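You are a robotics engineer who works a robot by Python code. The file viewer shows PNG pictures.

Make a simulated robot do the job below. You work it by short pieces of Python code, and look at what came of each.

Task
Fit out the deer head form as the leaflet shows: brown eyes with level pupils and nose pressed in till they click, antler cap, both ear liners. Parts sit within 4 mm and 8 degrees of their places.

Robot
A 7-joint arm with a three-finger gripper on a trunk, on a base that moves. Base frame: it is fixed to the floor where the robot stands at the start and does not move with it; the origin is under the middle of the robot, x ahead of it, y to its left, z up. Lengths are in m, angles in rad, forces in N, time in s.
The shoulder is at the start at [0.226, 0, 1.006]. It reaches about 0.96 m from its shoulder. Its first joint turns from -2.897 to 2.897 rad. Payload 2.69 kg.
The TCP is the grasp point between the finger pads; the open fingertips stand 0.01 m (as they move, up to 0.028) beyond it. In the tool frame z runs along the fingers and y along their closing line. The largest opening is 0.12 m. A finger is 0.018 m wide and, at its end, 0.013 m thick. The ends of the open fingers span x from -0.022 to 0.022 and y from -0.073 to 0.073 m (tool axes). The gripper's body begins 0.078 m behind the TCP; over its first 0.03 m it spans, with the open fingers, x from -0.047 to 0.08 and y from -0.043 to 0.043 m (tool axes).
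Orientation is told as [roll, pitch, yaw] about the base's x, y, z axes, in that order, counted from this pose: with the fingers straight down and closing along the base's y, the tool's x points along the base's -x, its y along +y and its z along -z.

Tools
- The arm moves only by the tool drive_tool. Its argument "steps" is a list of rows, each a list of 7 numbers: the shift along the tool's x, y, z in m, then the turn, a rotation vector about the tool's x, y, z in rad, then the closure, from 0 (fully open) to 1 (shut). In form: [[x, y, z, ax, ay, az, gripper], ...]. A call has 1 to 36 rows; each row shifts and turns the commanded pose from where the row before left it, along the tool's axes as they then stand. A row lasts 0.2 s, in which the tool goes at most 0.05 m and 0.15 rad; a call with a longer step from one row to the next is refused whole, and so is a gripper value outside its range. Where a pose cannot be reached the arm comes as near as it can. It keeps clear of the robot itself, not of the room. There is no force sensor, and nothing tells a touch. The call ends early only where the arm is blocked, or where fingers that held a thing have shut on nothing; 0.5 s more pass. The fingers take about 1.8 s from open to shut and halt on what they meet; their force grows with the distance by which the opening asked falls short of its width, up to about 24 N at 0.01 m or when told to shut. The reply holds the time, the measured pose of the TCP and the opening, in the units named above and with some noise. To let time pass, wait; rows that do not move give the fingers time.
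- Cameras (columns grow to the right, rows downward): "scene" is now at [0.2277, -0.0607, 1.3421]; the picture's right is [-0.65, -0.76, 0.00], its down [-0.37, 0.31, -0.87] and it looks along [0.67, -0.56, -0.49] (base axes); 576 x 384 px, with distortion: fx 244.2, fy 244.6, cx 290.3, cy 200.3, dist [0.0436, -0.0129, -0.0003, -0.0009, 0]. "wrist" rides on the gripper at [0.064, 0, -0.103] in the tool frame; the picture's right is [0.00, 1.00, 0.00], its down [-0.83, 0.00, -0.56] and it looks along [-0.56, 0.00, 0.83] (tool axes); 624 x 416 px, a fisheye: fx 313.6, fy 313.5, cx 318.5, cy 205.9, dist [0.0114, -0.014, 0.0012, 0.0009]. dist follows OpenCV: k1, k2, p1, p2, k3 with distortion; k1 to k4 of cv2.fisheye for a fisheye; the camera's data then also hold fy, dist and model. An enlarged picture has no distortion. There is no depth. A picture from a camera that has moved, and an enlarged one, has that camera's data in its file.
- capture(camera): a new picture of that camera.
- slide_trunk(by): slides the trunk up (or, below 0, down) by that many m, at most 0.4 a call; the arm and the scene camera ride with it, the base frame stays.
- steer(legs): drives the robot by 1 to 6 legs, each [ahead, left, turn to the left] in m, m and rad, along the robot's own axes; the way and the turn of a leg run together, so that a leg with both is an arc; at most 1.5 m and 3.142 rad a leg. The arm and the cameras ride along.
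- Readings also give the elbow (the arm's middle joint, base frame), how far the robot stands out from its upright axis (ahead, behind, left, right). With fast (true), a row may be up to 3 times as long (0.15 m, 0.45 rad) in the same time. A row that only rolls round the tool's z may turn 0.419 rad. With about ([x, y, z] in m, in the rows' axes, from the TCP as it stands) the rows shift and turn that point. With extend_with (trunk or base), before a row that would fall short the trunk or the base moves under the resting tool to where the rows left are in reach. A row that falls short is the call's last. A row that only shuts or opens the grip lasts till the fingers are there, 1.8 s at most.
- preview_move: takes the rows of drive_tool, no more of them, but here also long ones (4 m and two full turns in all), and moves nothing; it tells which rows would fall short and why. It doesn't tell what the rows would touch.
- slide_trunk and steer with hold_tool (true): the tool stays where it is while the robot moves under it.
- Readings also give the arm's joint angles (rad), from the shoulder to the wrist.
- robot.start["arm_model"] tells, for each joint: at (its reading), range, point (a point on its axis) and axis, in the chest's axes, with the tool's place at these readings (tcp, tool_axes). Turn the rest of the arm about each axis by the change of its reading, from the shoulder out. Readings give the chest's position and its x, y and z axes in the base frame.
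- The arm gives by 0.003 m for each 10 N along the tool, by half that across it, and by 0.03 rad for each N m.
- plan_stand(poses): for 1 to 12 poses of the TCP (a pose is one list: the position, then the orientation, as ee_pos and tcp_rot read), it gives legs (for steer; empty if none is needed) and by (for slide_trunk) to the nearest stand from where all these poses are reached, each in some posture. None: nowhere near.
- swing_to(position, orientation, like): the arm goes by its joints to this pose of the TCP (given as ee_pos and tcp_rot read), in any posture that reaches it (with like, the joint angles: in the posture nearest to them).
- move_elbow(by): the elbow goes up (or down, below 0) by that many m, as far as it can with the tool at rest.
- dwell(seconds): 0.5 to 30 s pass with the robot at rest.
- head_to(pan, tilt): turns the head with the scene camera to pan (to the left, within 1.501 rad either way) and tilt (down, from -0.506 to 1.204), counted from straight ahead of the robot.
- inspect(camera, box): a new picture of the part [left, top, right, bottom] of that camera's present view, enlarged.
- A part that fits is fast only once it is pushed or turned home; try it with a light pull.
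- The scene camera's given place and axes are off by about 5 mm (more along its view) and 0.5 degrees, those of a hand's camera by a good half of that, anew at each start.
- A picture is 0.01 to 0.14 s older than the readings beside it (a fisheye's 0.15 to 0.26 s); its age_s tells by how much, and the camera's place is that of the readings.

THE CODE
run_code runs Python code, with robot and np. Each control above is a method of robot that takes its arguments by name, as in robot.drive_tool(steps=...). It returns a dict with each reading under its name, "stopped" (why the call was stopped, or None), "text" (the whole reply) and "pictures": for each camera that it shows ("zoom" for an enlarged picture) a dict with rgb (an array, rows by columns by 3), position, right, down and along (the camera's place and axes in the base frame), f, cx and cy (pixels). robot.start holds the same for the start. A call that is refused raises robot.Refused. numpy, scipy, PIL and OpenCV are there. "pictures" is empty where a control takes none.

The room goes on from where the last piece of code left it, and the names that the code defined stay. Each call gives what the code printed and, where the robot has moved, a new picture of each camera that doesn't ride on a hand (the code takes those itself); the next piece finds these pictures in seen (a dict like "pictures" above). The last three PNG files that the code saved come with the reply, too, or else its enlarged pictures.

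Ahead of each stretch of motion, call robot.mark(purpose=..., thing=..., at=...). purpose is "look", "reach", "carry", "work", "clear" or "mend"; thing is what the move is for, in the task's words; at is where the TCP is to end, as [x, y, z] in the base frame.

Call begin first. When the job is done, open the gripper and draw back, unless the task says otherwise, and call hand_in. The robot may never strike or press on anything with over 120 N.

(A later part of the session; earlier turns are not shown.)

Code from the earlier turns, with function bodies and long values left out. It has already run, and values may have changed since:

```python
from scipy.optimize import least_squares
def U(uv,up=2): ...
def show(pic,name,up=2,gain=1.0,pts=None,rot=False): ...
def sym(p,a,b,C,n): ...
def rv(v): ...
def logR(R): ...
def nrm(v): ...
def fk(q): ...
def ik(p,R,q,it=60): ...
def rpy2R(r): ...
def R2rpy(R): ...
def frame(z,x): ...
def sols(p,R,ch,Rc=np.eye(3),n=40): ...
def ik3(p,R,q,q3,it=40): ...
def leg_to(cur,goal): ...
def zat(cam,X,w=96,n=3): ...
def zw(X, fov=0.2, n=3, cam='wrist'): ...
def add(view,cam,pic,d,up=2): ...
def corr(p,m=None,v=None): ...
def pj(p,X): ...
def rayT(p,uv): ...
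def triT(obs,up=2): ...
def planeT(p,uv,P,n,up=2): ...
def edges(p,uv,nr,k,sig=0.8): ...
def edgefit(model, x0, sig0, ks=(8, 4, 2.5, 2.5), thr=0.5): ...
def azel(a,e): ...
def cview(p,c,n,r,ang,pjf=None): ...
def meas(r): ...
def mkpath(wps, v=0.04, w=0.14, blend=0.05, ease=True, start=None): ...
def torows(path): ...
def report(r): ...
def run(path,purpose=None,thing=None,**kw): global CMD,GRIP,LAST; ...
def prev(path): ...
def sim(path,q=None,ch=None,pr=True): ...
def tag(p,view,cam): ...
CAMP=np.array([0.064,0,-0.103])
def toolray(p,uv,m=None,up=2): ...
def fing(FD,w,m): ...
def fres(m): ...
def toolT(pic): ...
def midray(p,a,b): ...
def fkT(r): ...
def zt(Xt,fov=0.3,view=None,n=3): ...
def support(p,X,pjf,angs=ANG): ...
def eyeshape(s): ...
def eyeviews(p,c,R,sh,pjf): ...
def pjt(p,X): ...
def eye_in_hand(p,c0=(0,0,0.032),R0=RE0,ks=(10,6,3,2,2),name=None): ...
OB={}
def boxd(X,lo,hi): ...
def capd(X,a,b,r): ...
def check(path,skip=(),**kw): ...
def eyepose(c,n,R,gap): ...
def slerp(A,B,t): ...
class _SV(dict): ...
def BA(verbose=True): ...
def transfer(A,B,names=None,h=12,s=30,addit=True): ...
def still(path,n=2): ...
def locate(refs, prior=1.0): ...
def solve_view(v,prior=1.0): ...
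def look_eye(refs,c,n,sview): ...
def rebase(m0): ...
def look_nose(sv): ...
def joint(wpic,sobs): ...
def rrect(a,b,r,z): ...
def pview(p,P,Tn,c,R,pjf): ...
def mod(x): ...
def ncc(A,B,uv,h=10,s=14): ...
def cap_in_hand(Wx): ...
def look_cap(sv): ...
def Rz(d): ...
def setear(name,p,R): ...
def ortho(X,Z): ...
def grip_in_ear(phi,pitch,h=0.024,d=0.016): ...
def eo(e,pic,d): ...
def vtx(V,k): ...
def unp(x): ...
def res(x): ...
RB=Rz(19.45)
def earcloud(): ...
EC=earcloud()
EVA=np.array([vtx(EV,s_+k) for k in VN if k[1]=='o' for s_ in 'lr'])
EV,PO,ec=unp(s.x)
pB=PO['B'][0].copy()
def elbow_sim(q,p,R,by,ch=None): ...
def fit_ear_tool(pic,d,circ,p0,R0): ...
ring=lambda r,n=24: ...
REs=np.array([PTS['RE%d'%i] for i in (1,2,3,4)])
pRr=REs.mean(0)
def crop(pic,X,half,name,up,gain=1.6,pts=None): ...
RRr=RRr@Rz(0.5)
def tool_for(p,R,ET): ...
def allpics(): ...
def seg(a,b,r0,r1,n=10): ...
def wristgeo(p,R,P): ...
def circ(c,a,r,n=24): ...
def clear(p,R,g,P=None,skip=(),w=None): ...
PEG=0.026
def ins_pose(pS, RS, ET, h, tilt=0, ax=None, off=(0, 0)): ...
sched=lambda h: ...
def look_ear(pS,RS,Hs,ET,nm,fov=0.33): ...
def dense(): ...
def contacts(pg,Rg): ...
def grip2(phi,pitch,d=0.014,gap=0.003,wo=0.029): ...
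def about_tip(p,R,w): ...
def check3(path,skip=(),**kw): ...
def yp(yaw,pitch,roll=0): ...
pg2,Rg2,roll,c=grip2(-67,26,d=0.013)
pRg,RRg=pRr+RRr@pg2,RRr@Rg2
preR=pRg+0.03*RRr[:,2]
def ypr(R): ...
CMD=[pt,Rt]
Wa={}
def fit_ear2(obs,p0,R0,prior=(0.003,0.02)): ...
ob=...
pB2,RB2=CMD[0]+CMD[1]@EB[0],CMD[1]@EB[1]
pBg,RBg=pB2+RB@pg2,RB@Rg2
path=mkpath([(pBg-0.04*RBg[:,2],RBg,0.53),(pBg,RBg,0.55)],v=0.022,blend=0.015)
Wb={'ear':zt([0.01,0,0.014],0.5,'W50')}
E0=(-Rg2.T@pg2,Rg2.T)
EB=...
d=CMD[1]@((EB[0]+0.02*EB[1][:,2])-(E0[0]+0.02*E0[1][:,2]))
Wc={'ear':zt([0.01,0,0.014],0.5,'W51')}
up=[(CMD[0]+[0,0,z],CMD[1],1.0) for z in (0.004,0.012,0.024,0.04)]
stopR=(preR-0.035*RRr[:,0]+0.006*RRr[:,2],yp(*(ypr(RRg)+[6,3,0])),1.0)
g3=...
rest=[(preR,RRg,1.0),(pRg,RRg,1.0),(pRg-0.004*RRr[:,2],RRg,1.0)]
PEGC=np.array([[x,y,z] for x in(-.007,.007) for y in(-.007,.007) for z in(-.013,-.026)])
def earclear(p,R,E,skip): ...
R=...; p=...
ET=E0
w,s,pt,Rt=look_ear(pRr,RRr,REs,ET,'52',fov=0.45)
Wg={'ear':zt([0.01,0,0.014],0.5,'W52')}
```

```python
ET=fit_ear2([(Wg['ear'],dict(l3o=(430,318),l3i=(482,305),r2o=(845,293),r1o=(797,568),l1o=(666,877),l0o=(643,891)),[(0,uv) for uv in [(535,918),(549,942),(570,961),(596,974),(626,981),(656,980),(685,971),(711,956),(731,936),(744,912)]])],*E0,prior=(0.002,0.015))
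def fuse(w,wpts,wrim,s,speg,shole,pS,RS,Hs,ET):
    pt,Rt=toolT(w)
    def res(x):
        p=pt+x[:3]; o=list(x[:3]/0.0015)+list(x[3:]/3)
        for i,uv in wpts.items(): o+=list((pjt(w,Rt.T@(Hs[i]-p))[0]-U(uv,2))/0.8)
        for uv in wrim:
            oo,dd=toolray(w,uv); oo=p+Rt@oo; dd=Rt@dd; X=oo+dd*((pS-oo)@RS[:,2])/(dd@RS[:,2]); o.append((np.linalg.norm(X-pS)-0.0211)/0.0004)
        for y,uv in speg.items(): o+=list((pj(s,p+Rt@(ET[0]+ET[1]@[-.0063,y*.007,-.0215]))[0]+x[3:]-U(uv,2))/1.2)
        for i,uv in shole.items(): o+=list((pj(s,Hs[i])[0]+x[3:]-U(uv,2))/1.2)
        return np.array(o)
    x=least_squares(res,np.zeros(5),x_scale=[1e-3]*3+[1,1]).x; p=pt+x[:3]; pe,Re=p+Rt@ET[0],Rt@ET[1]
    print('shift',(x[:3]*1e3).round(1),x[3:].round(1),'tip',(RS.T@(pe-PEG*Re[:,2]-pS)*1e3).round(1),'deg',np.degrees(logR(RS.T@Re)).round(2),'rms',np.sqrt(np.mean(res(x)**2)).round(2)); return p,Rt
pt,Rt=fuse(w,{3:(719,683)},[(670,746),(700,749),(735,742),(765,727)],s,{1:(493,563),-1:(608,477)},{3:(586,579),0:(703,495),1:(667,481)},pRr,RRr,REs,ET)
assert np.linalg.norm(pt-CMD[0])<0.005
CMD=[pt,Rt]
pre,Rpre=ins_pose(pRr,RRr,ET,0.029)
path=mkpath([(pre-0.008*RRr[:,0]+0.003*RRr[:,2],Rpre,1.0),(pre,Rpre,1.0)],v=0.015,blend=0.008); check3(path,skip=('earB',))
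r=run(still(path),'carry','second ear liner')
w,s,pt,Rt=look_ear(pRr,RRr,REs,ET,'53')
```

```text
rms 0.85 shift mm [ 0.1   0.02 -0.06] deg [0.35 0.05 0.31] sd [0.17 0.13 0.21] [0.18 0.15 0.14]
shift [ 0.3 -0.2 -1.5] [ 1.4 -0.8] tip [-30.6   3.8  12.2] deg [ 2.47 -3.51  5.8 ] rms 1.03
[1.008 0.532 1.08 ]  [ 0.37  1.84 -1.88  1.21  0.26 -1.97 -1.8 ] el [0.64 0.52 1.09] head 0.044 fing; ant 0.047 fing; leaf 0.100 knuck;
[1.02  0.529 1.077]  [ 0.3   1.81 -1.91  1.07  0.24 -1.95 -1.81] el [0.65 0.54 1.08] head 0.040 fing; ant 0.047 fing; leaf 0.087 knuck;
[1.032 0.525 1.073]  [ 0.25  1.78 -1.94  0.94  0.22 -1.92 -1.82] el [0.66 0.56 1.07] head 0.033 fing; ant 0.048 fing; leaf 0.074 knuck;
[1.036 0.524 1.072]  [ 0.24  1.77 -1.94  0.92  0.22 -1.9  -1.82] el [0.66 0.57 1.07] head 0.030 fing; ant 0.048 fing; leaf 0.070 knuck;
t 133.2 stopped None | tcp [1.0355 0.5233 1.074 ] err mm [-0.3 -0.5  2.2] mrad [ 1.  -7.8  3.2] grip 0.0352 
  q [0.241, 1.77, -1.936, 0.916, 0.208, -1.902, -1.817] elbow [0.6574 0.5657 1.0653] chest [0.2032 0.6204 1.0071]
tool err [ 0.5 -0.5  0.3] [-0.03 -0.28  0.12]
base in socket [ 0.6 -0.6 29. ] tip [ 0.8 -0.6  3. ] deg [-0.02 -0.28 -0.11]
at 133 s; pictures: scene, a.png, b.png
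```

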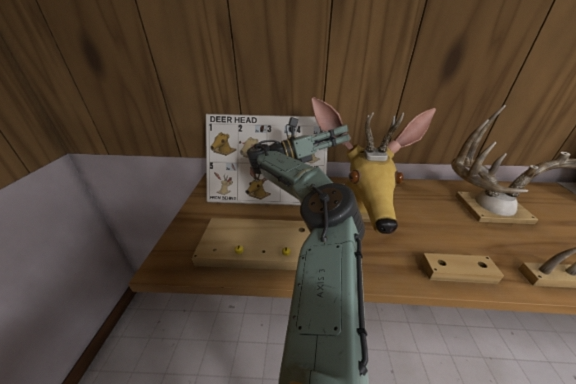

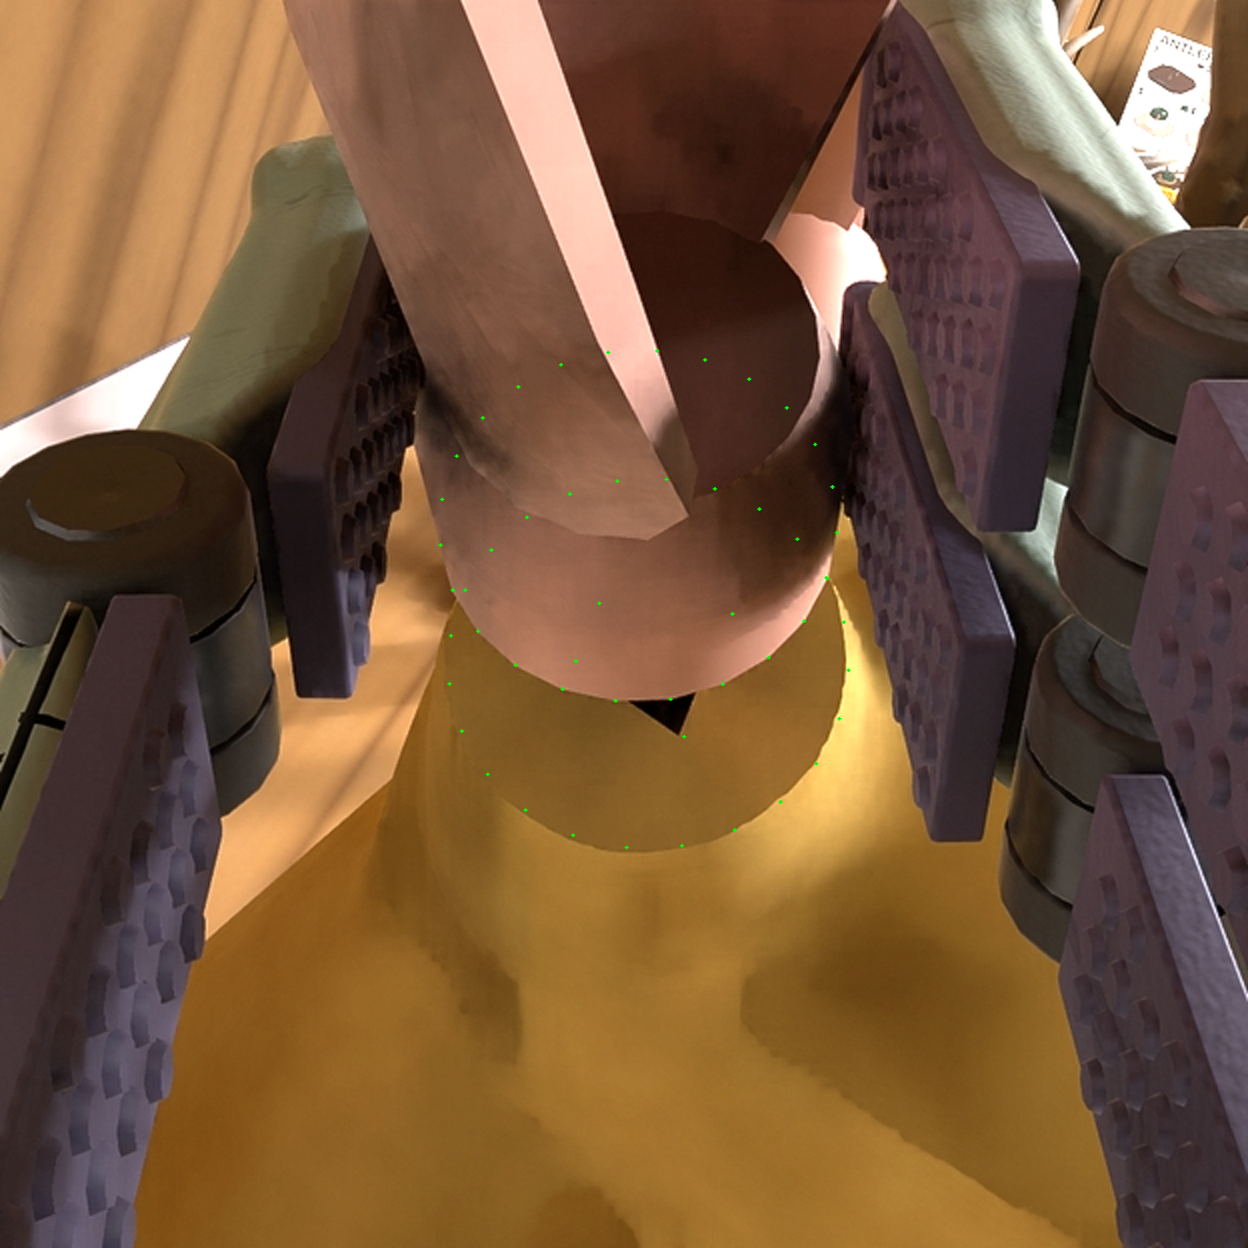

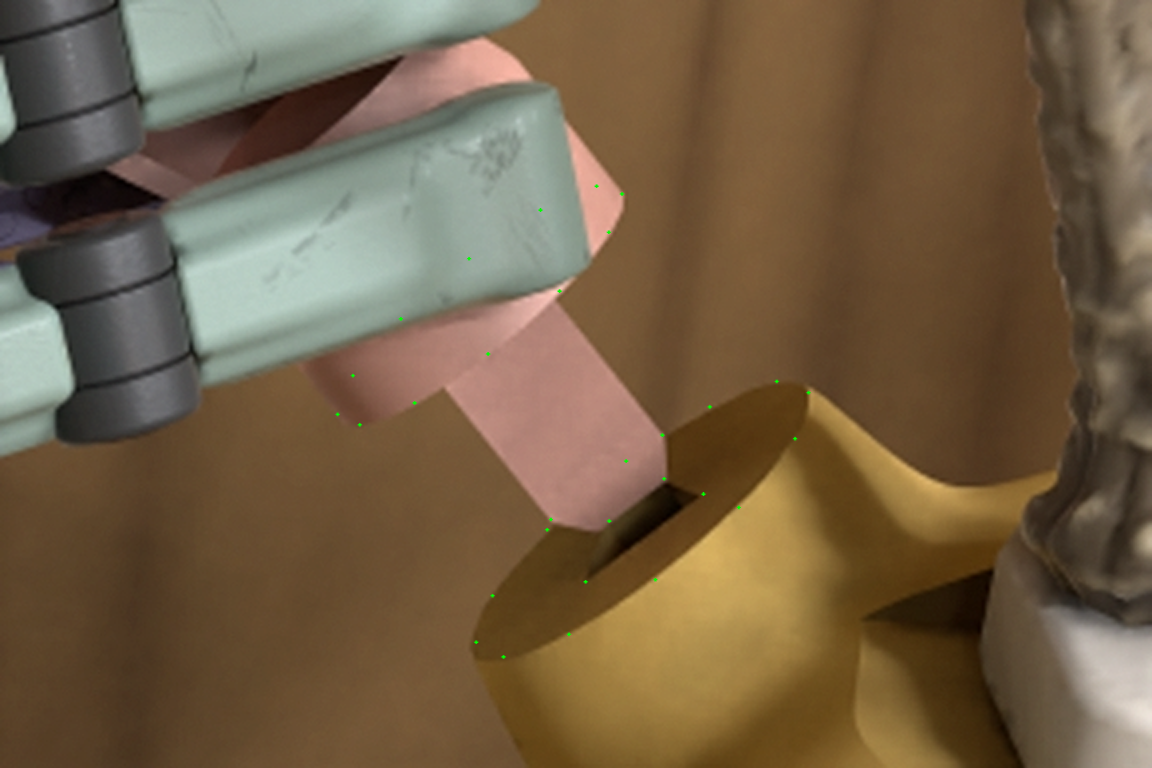

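```python
pt,Rt=fuse(w,{3:(680,736)},[(573,839),(626,851),(682,849),(735,831),(779,799),(814,761),(838,715),(845,668)],s,{1:(553,524),-1:(666,440)},{3:(586,579),0:(703,495),1:(667,481)},pRr,RRr,REs,ET)
assert np.linalg.norm(pt-CMD[0])<0.002
CMD=[pt,Rt]
path=[ins_pose(pRr,RRr,ET,h)+(1.0,) for h in (0.028,0.026,0.024,0.0215,0.0185,0.015)]
r=run(still(path),'work','second ear liner')
w,s,pt,Rt=look_ear(pRr,RRr,REs,ET,'54')
w2=zt([0.01,0,0.014],0.5,'W54'); show(w2,'c.png',gain=1.6,pts=pjt(w2,EVA@ET[1].T+ET[0]))
```

```text
shift [-0.4 -0.3 -0. ] [0.4 0.8] tip [ 0.4 -0.8  2.7] deg [-0.02 -0.28 -0.11] rms 0.57
t 134.9 stopped None | tcp [1.0325 0.514  1.0629] err mm [-1.3 -0.3  1.2] mrad [-1.2 -2.7 -1.3] grip 0.0352 
  q [0.267, 1.759, -1.937, 0.946, 0.202, -1.911, -1.805] elbow [0.6553 0.5543 1.0621] chest [0.2033 0.6205 1.0071]
tool err [-0.5  0.   1.8] [ 0.01  0.11 -0.05]
base in socket [-0.7 -1.2 16.2] tip [-0.8 -1.2 -9.8] deg [0.01 0.12 0.04]
at 135 s; pictures: scene, a.png, b.png, c.png
```

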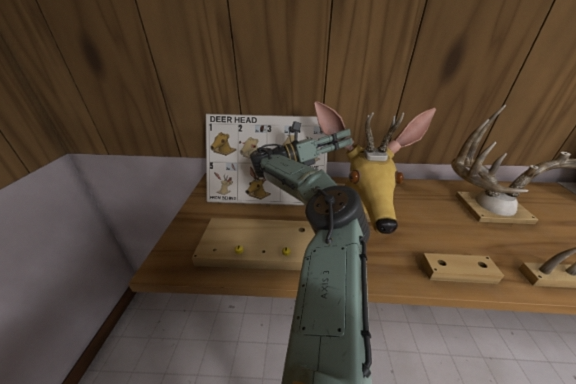

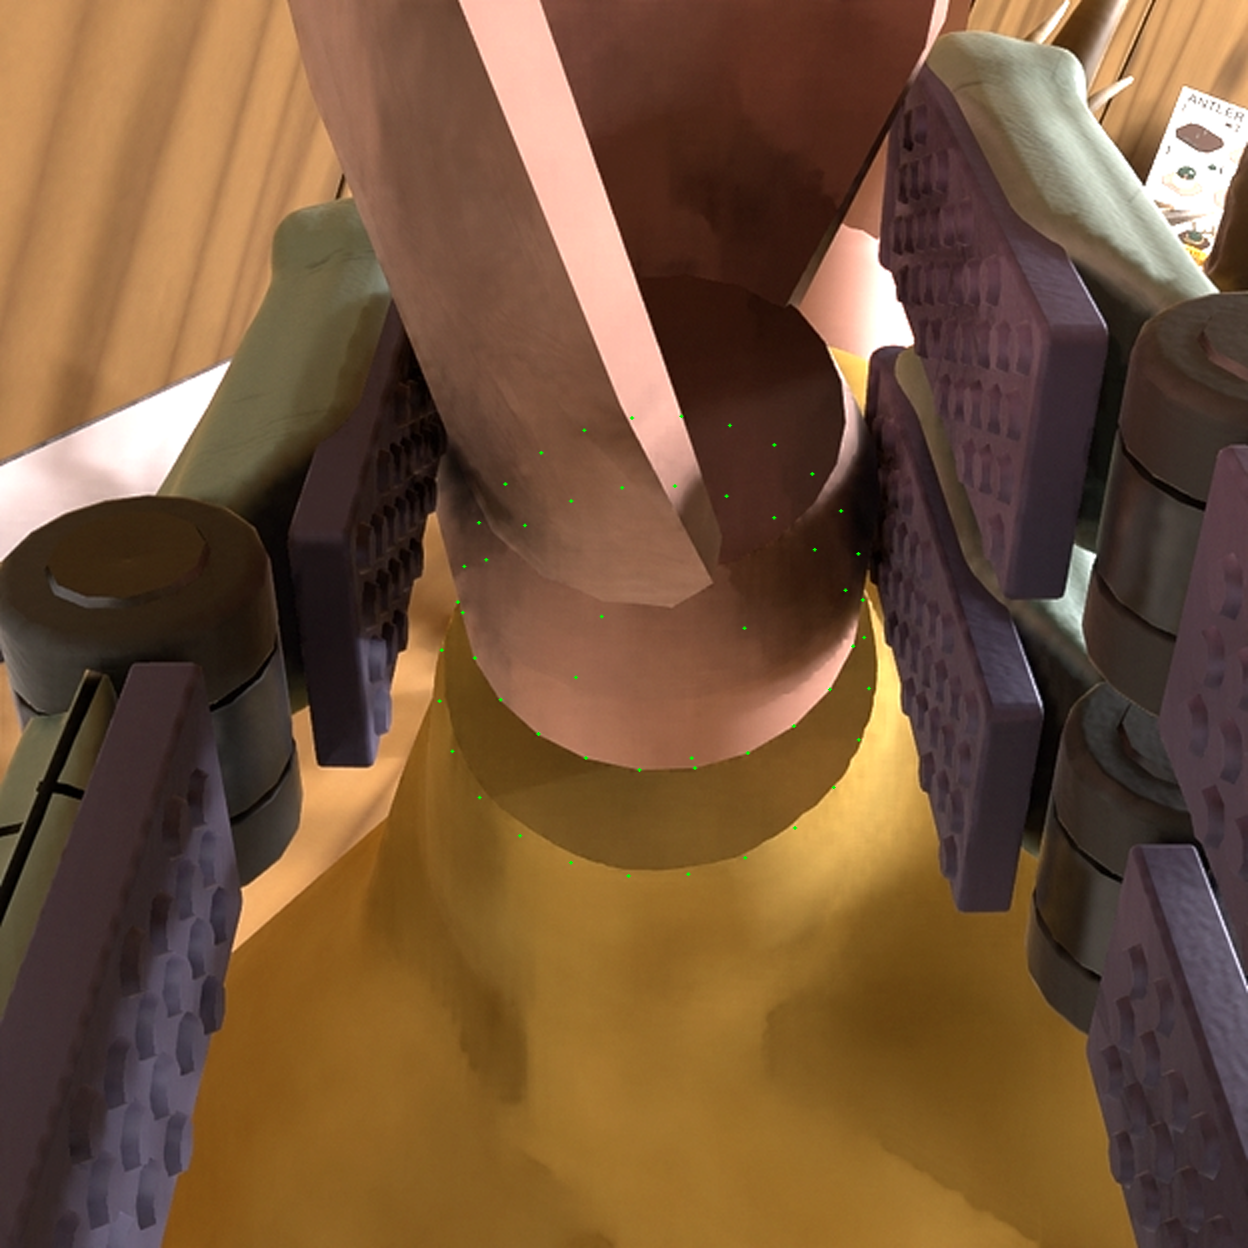

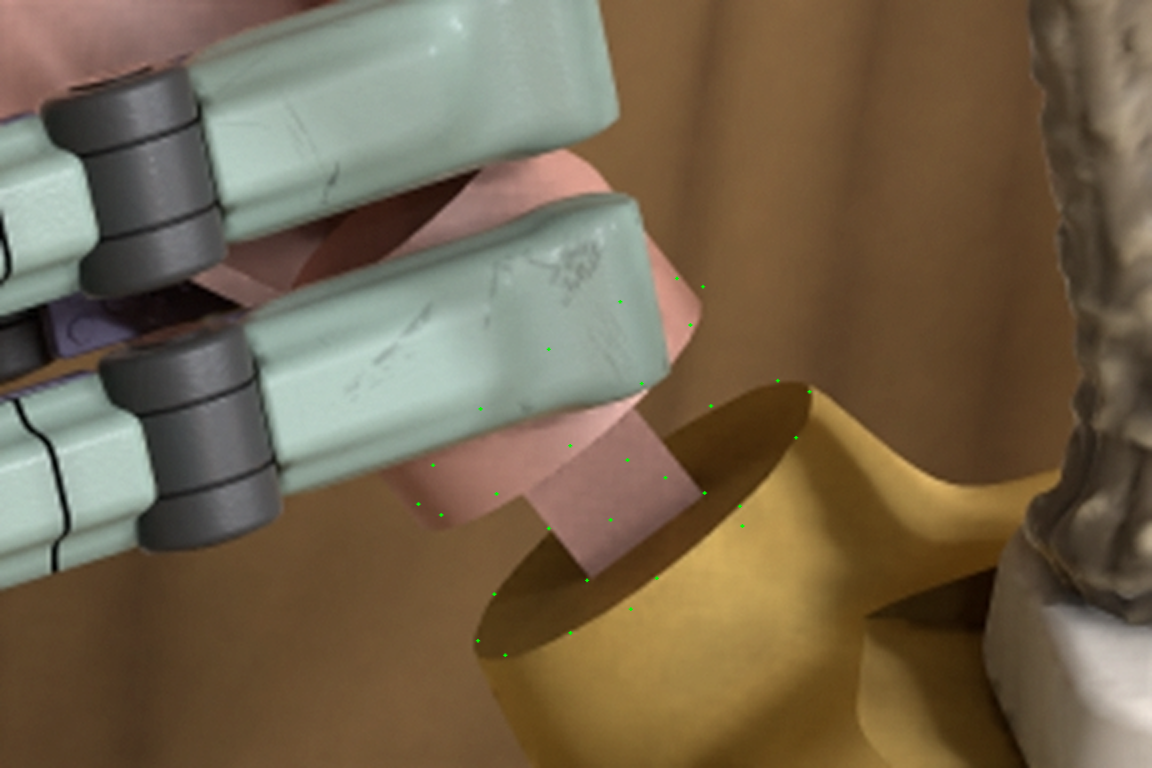

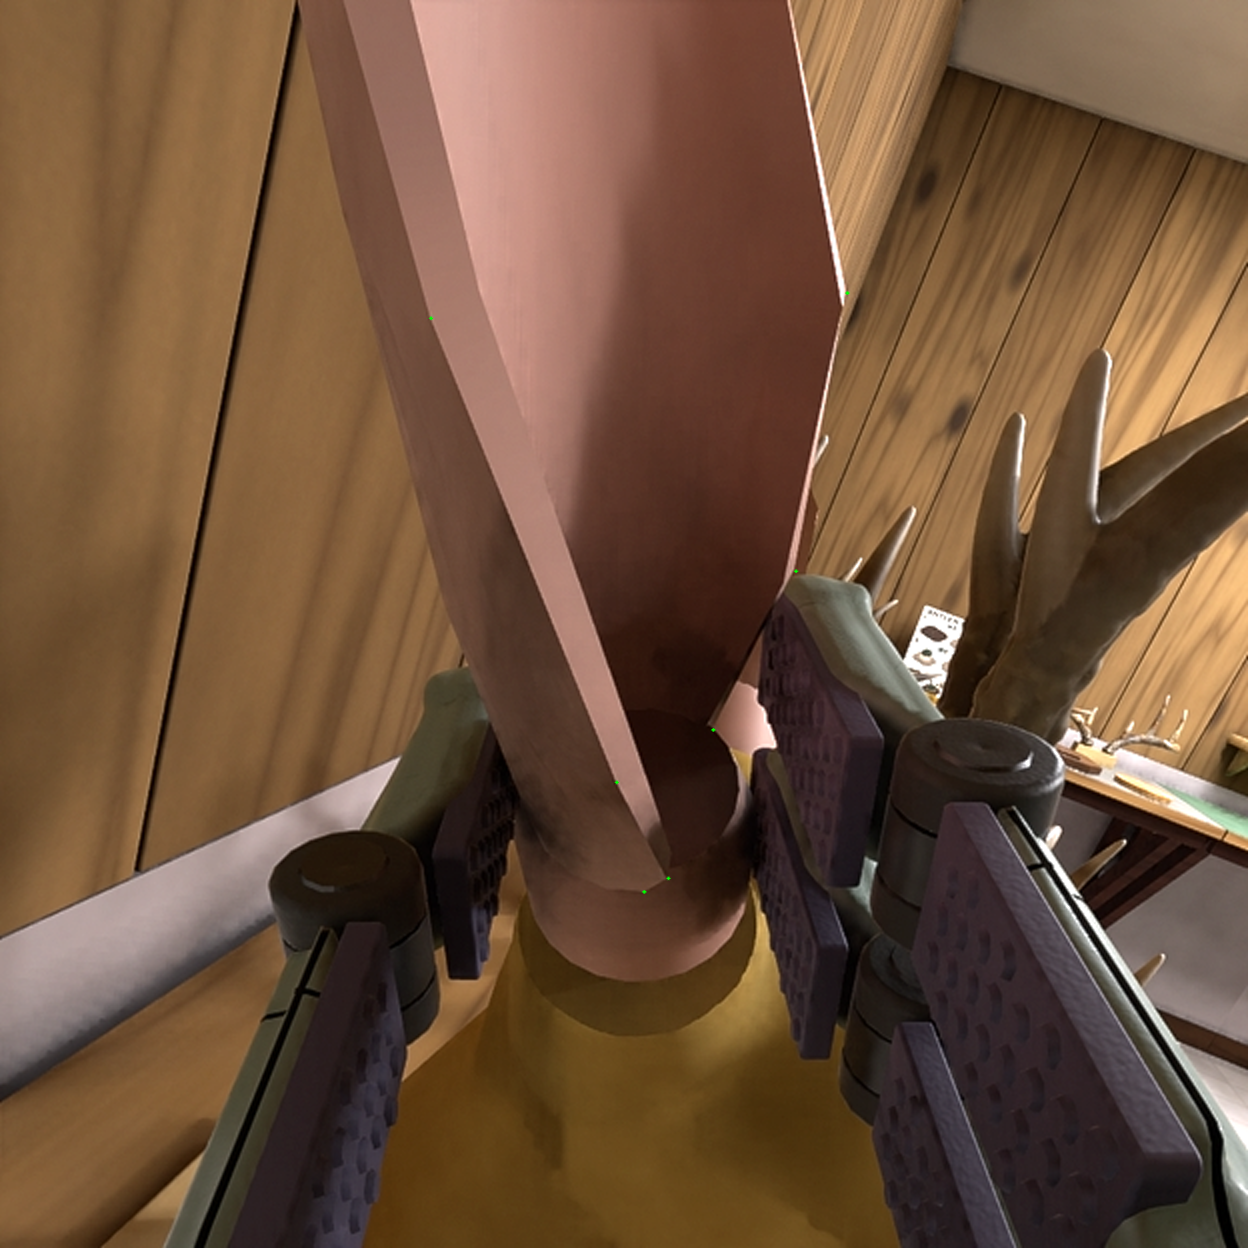

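```python
path=[ins_pose(pRr,RRr,ET,h)+(1.0,) for h in (0.012,0.009,0.006,0.003,0.0005,-0.0015,-0.0035)]
r=run(still(path),'work','second ear liner')
w,s,pt,Rt=look_ear(pRr,RRr,REs,ET,'55'); show(s,'b.png',gain=1.7); s55=s
w2=zt([0.01,0,0.014],0.5,'W55'); show(w2,'c.png',gain=1.6,pts=pjt(w2,EVA@ET[1].T+ET[0]))
```

```text
t 136.8 stopped None | tcp [1.0322 0.5036 1.0521] err mm [1.1 1.9 3.7] mrad [-0.4 -1.8  0.4] grip 0.0352 
  q [0.295, 1.749, -1.937, 0.976, 0.195, -1.913, -1.787] elbow [0.6538 0.5462 1.0563] chest [0.2035 0.6216 1.0085]
tool err [1.7 2.8 2.9] [-0.16  0.2   0.05]
base in socket [ 1.1 -0.   0.8] tip [  1.   -0.1 -25.2] deg [-0.19  0.11  0.15]
at 137 s; pictures: scene, a.png, b.png, c.png
```

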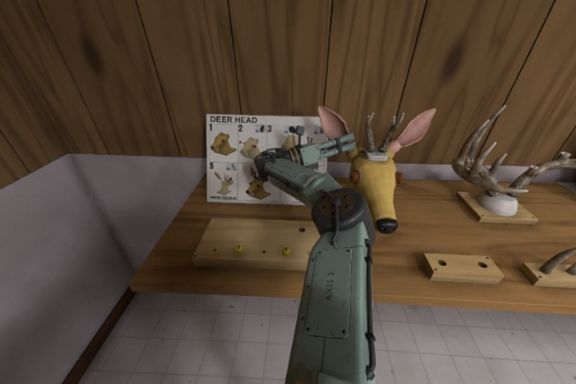

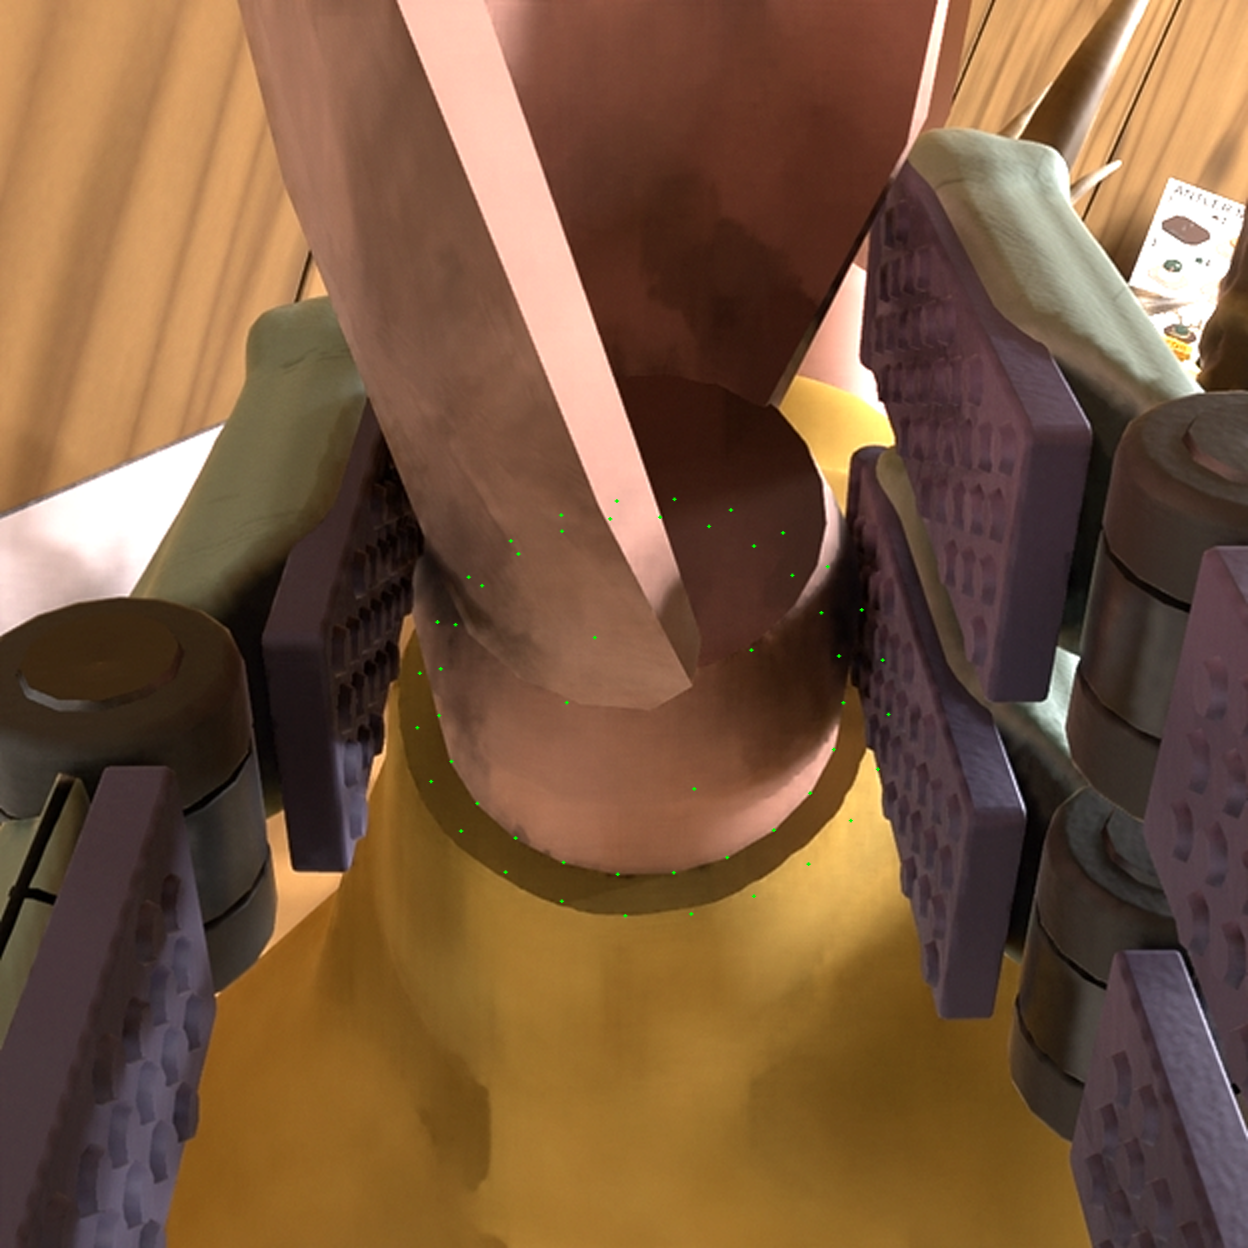

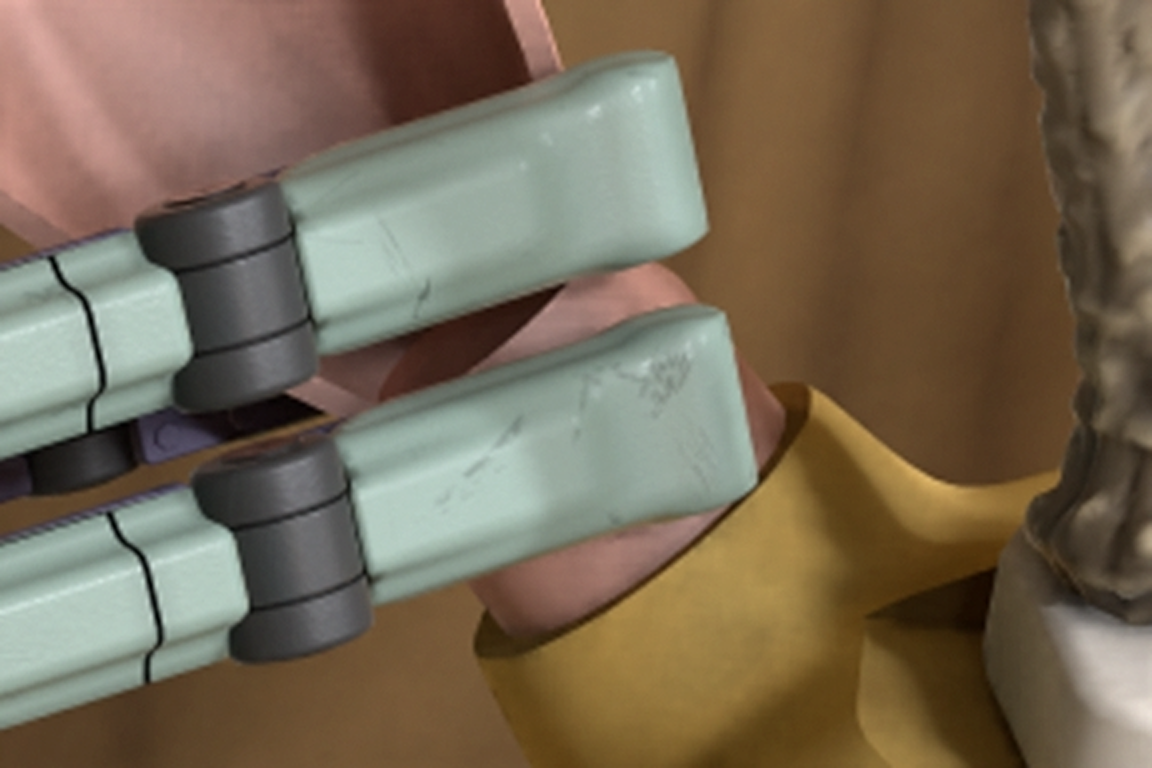

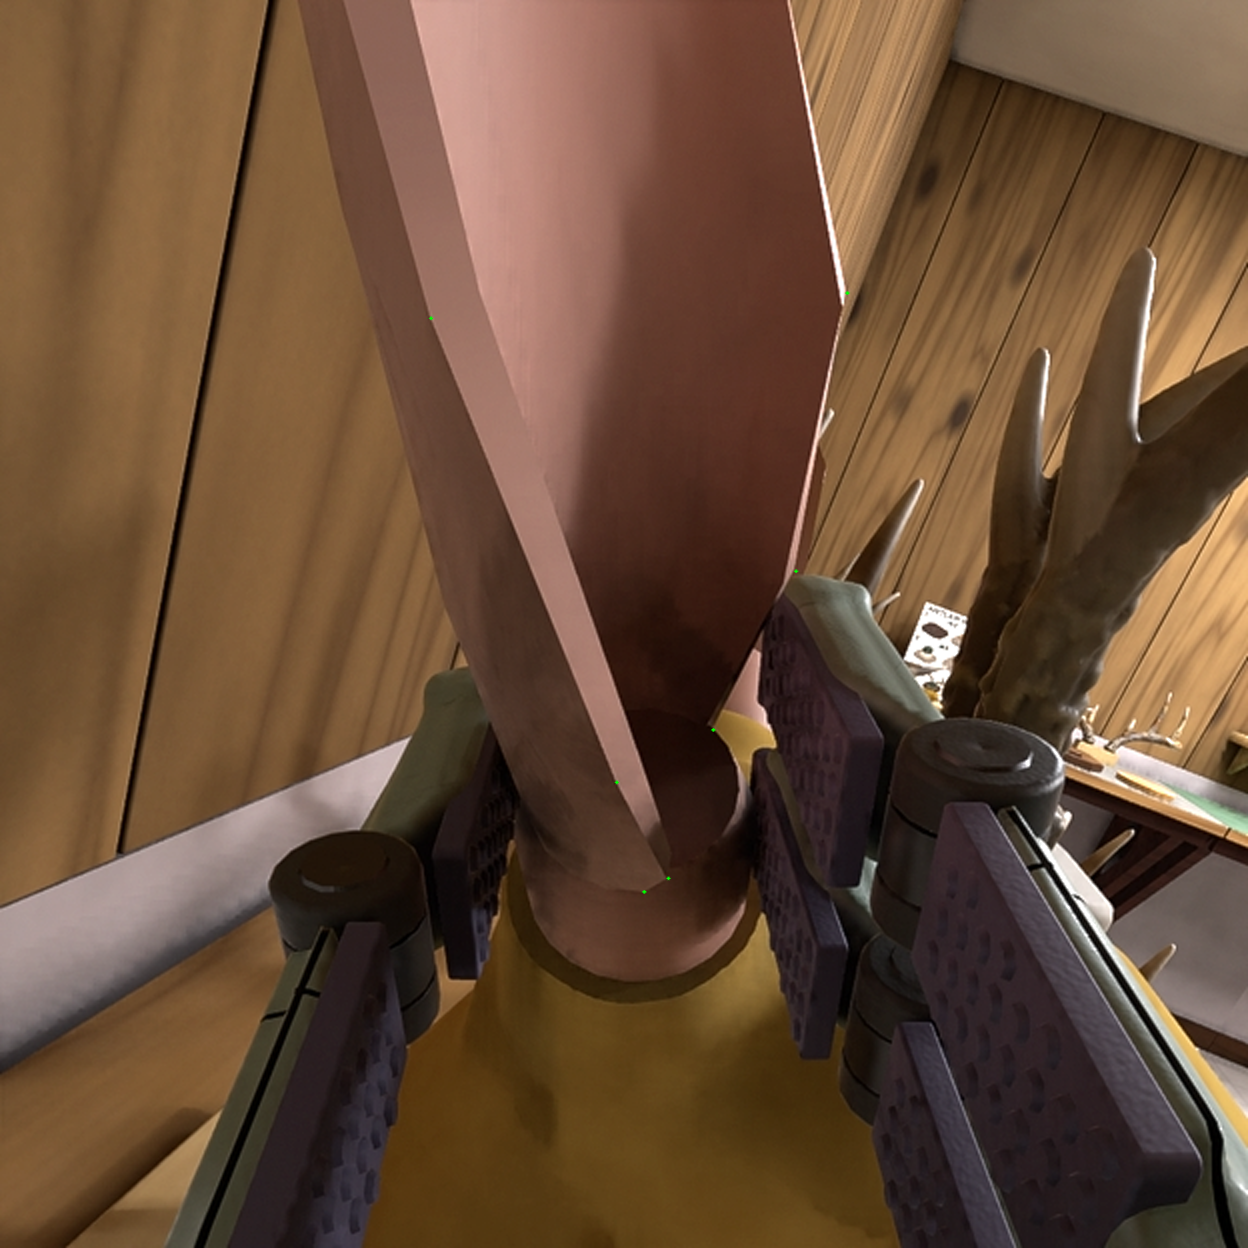

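```python
s=tag(zat('scene',pRr+0.004*RRr[:,2],26),'S55','scene'); show(s,'a.png',gain=2.2,pts=pj(s,np.r_[ring(0.018,24)@RRr.T+pRr,ring(0.0212,24)@RRr.T+pRr]))
setear('earB',pRr,RRr@rv(np.array([np.radians(-2),0,0])))
p0,R0=ins_pose(pRr,RRr,ET,0.0)
out=mkpath([(p0-0.075*R0[:,2]+[0,0,0.008],R0,0.42)],v=0.022,start=(p0,R0,0.52),ease=False)
fin=out+mkpath([(np.array([0.93,0.61,1.06]),yp(-50,0,-15),0.2),(np.array([0.80,0.63,1.08]),yp(-22,20,0),0.0)],v=0.04,blend=0.05,start=out[-1])
check3([(p0,R0,0.52)]+fin); prev([(p0,R0,1.0)]+fin)
```

```text
[1.032 0.504 1.051]  [ 0.3   1.75 -1.94  0.98  0.2  -1.91 -1.79] el [0.65 0.55 1.06] earB 0.009 prox; head 0.015 fing; ant 0.025 fing;
[1.026 0.522 1.049]  [ 0.28  1.75 -1.94  0.99  0.2  -1.95 -1.79] el [0.66 0.55 1.06] earB 0.011 fing; head 0.022 fing; ant 0.041 fing;
[1.021 0.539 1.047]  [ 0.26  1.74 -1.93  1.01  0.2  -1.98 -1.79] el [0.66 0.56 1.06] earB 0.012 fing; head 0.035 fing; leaf 0.057 knuck;
[1.016 0.557 1.045]  [ 0.22  1.77 -2.    1.01  0.28 -2.01 -1.75] el [0.66 0.57 1.07] earB 0.017 fing; head 0.051 fing; leaf 0.060 knuck;
[1.01  0.574 1.043]  [ 0.15  1.85 -2.18  1.02  0.49 -2.   -1.66] el [0.66 0.6  1.09] earB 0.024 fing; leaf 0.062 knuck; head 0.067 fing;
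[0.999 0.579 1.045]  [ 0.19  1.91 -2.17  1.16  0.55 -2.01 -1.6 ] el [0.65 0.58 1.11] earB 0.024 fing; leaf 0.071 fing; head 0.074 fing;
[0.978 0.589 1.05 ]  [ 0.27  2.02 -2.14  1.39  0.64 -1.99 -1.5 ] el [0.63 0.56 1.15] earB 0.033 fing; leaf 0.087 fing; head 0.090 fing;
[0.956 0.598 1.054]  [ 0.36  2.08 -2.06  1.58  0.68 -1.96 -1.44] el [0.62 0.54 1.17] earB 0.052 fing; head 0.098 fing; leaf 0.105 fing;
[0.933 0.606 1.059]  [ 0.46  2.14 -1.96  1.75  0.71 -1.93 -1.38] el [0.6  0.51 1.19] earB 0.075 fing; head 0.107 fing; ant 0.122 fing;
[0.908 0.612 1.063]  [ 0.57  2.16 -1.83  1.91  0.74 -1.89 -1.36] el [0.58 0.49 1.2 ] earB 0.101 fing; head 0.116 fing; ant 0.132 fing;
[0.882 0.617 1.067]  [ 0.69  2.16 -1.68  2.04  0.77 -1.85 -1.35] el [0.56 0.46 1.21] head 0.124 fing; earB 0.128 fing; ant 0.143 fing;
[0.855 0.622 1.072]  [ 0.82  2.16 -1.54  2.16  0.83 -1.79 -1.34] el [0.53 0.43 1.21] head 0.132 fing; ant 0.156 fing; earB 0.157 fing;
[0.828 0.626 1.076]  [ 0.94  2.15 -1.4   2.26  0.89 -1.72 -1.35] el [0.51 0.4  1.21] head 0.141 fing; ant 0.172 fing; earB 0.186 fing;
[0.809 0.629 1.079]  [ 1.02  2.11 -1.3   2.33  0.93 -1.68 -1.36] el [0.49 0.38 1.2 ] head 0.145 fing; ant 0.183 fing; earB 0.208 fing;
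[0.8  0.63 1.08]  [ 1.05  2.09 -1.25  2.35  0.96 -1.66 -1.37] el [0.48 0.37 1.2 ] head 0.148 fing; ant 0.189 fing; earB 0.219 fing;
every row is in reach
at 137 s; pictures: scene, a.png
```

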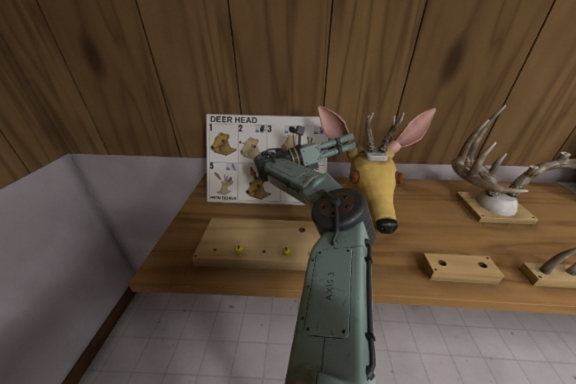

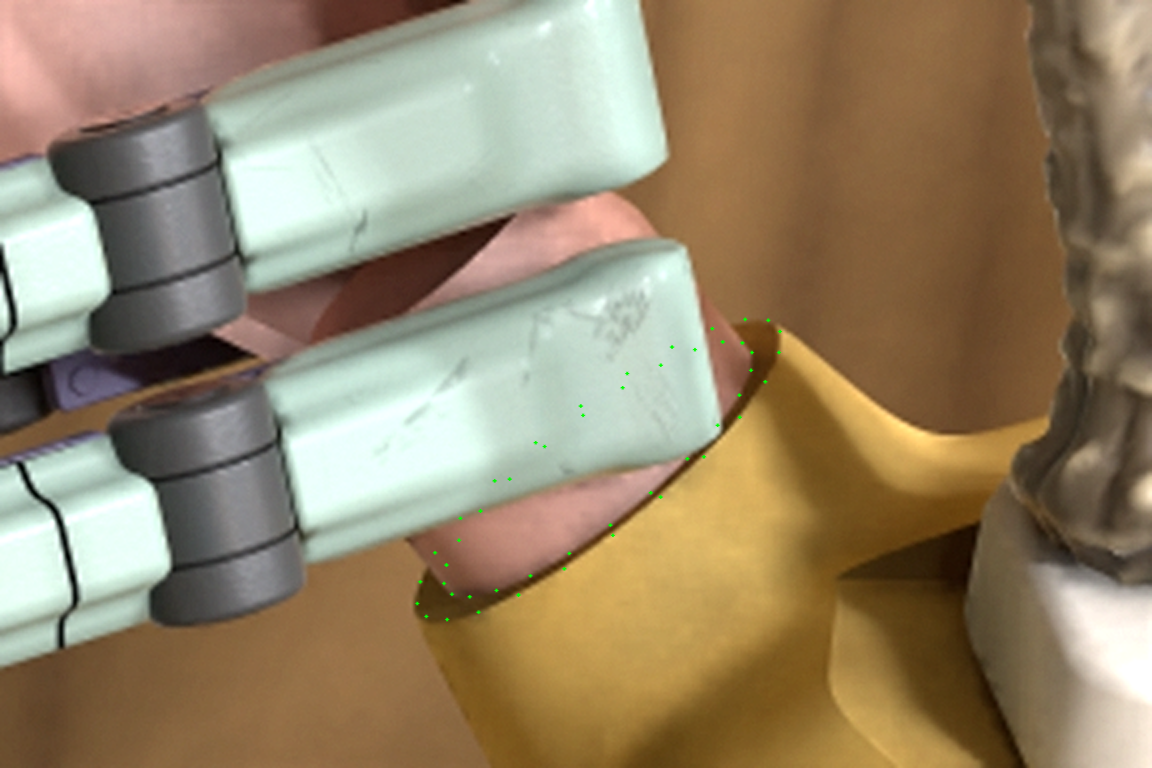

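```python
p0,R0=ins_pose(pRr,RRr,ET,-0.0005)
r=run([(p0,R0,1.0),(p0,R0,0.52)],'clear','second ear liner')
w,s,pt,Rt=look_ear(pRr,RRr,REs,ET,'56')
out=mkpath([about_tip(p0-0.07*R0[:,2]+[-0.003,0,0.006],R0,[0,0,np.radians(8)])+(0.42,)],v=0.022,ease=False)
fin=out+mkpath([(np.array([0.93,0.625,1.055]),yp(-47,-2,-14),0.2),(np.array([0.83,0.65,1.05]),yp(-32,6,-4),0.0)],v=0.04,blend=0.05,start=out[-1])
check3(fin); prev(fin)
```

```text
t 137.7 stopped None | tcp [1.0305 0.5025 1.0516] err mm [-1.  -1.3  1. ] mrad [ 2.1 -3.6  2.4] grip 0.0572 
  q [0.297, 1.749, -1.937, 0.976, 0.195, -1.913, -1.785] elbow [0.6537 0.5473 1.0576] chest [0.2035 0.6212 1.0085]
tool err [-0.4 -0.7  0.3] [-0.1   0.1  -0.09]
base in socket [-0.5 -0.8 -0.8] tip [ -0.5  -0.8 -26.8] deg [-0.1   0.14 -0.01]
[1.025 0.52  1.048]  [ 0.31  1.76 -1.93  1.06  0.2  -1.94 -1.77] el [0.65 0.54 1.06] earB 0.010 fing; head 0.022 fing; ant 0.038 fing;
[1.019 0.536 1.046]  [ 0.32  1.76 -1.93  1.13  0.19 -1.97 -1.76] el [0.65 0.54 1.07] earB 0.012 fing; head 0.034 fing; ant 0.052 fing;
[1.012 0.552 1.044]  [ 0.32  1.77 -1.92  1.19  0.19 -1.99 -1.75] el [0.65 0.54 1.07] earB 0.017 fing; head 0.047 fing; leaf 0.063 fing;
[1.006 0.568 1.042]  [ 0.32  1.8  -1.95  1.25  0.23 -2.01 -1.72] el [0.65 0.54 1.08] earB 0.024 fing; head 0.061 fing; leaf 0.065 fing;
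[0.993 0.578 1.044]  [ 0.33  1.9  -2.02  1.37  0.39 -2.   -1.61] el [0.64 0.54 1.11] earB 0.028 fing; leaf 0.074 fing; head 0.075 fing;
[0.967 0.597 1.049]  [ 0.41  1.95 -1.94  1.57  0.43 -2.01 -1.55] el [0.63 0.52 1.13] earB 0.050 fing; head 0.092 fing; leaf 0.095 fing;
[0.938 0.615 1.052]  [ 0.48  2.   -1.87  1.76  0.49 -2.   -1.47] el [0.61 0.5  1.15] earB 0.082 fing; head 0.108 fing; leaf 0.118 fing;
[0.905 0.63  1.053]  [ 0.56  2.02 -1.77  1.93  0.53 -2.   -1.41] el [0.6  0.47 1.16] earB 0.119 fing; head 0.124 fing; leaf 0.146 fing;
[0.869 0.64  1.052]  [ 0.65  2.02 -1.67  2.11  0.56 -2.   -1.35] el [0.58 0.45 1.16] head 0.136 fing; earB 0.157 fing; ant 0.172 fing;
[0.843 0.647 1.051]  [ 0.7   2.01 -1.6   2.22  0.58 -1.99 -1.31] el [0.57 0.44 1.16] head 0.144 fing; earB 0.184 fing; ant 0.190 fing;
[0.83 0.65 1.05]  [ 0.73  2.01 -1.57  2.27  0.59 -1.99 -1.29] el [0.57 0.43 1.16] head 0.147 fing; earB 0.198 fing; ant 0.199 fing;
every row is in reach
at 138 s; pictures: scene, a.png, b.png
```

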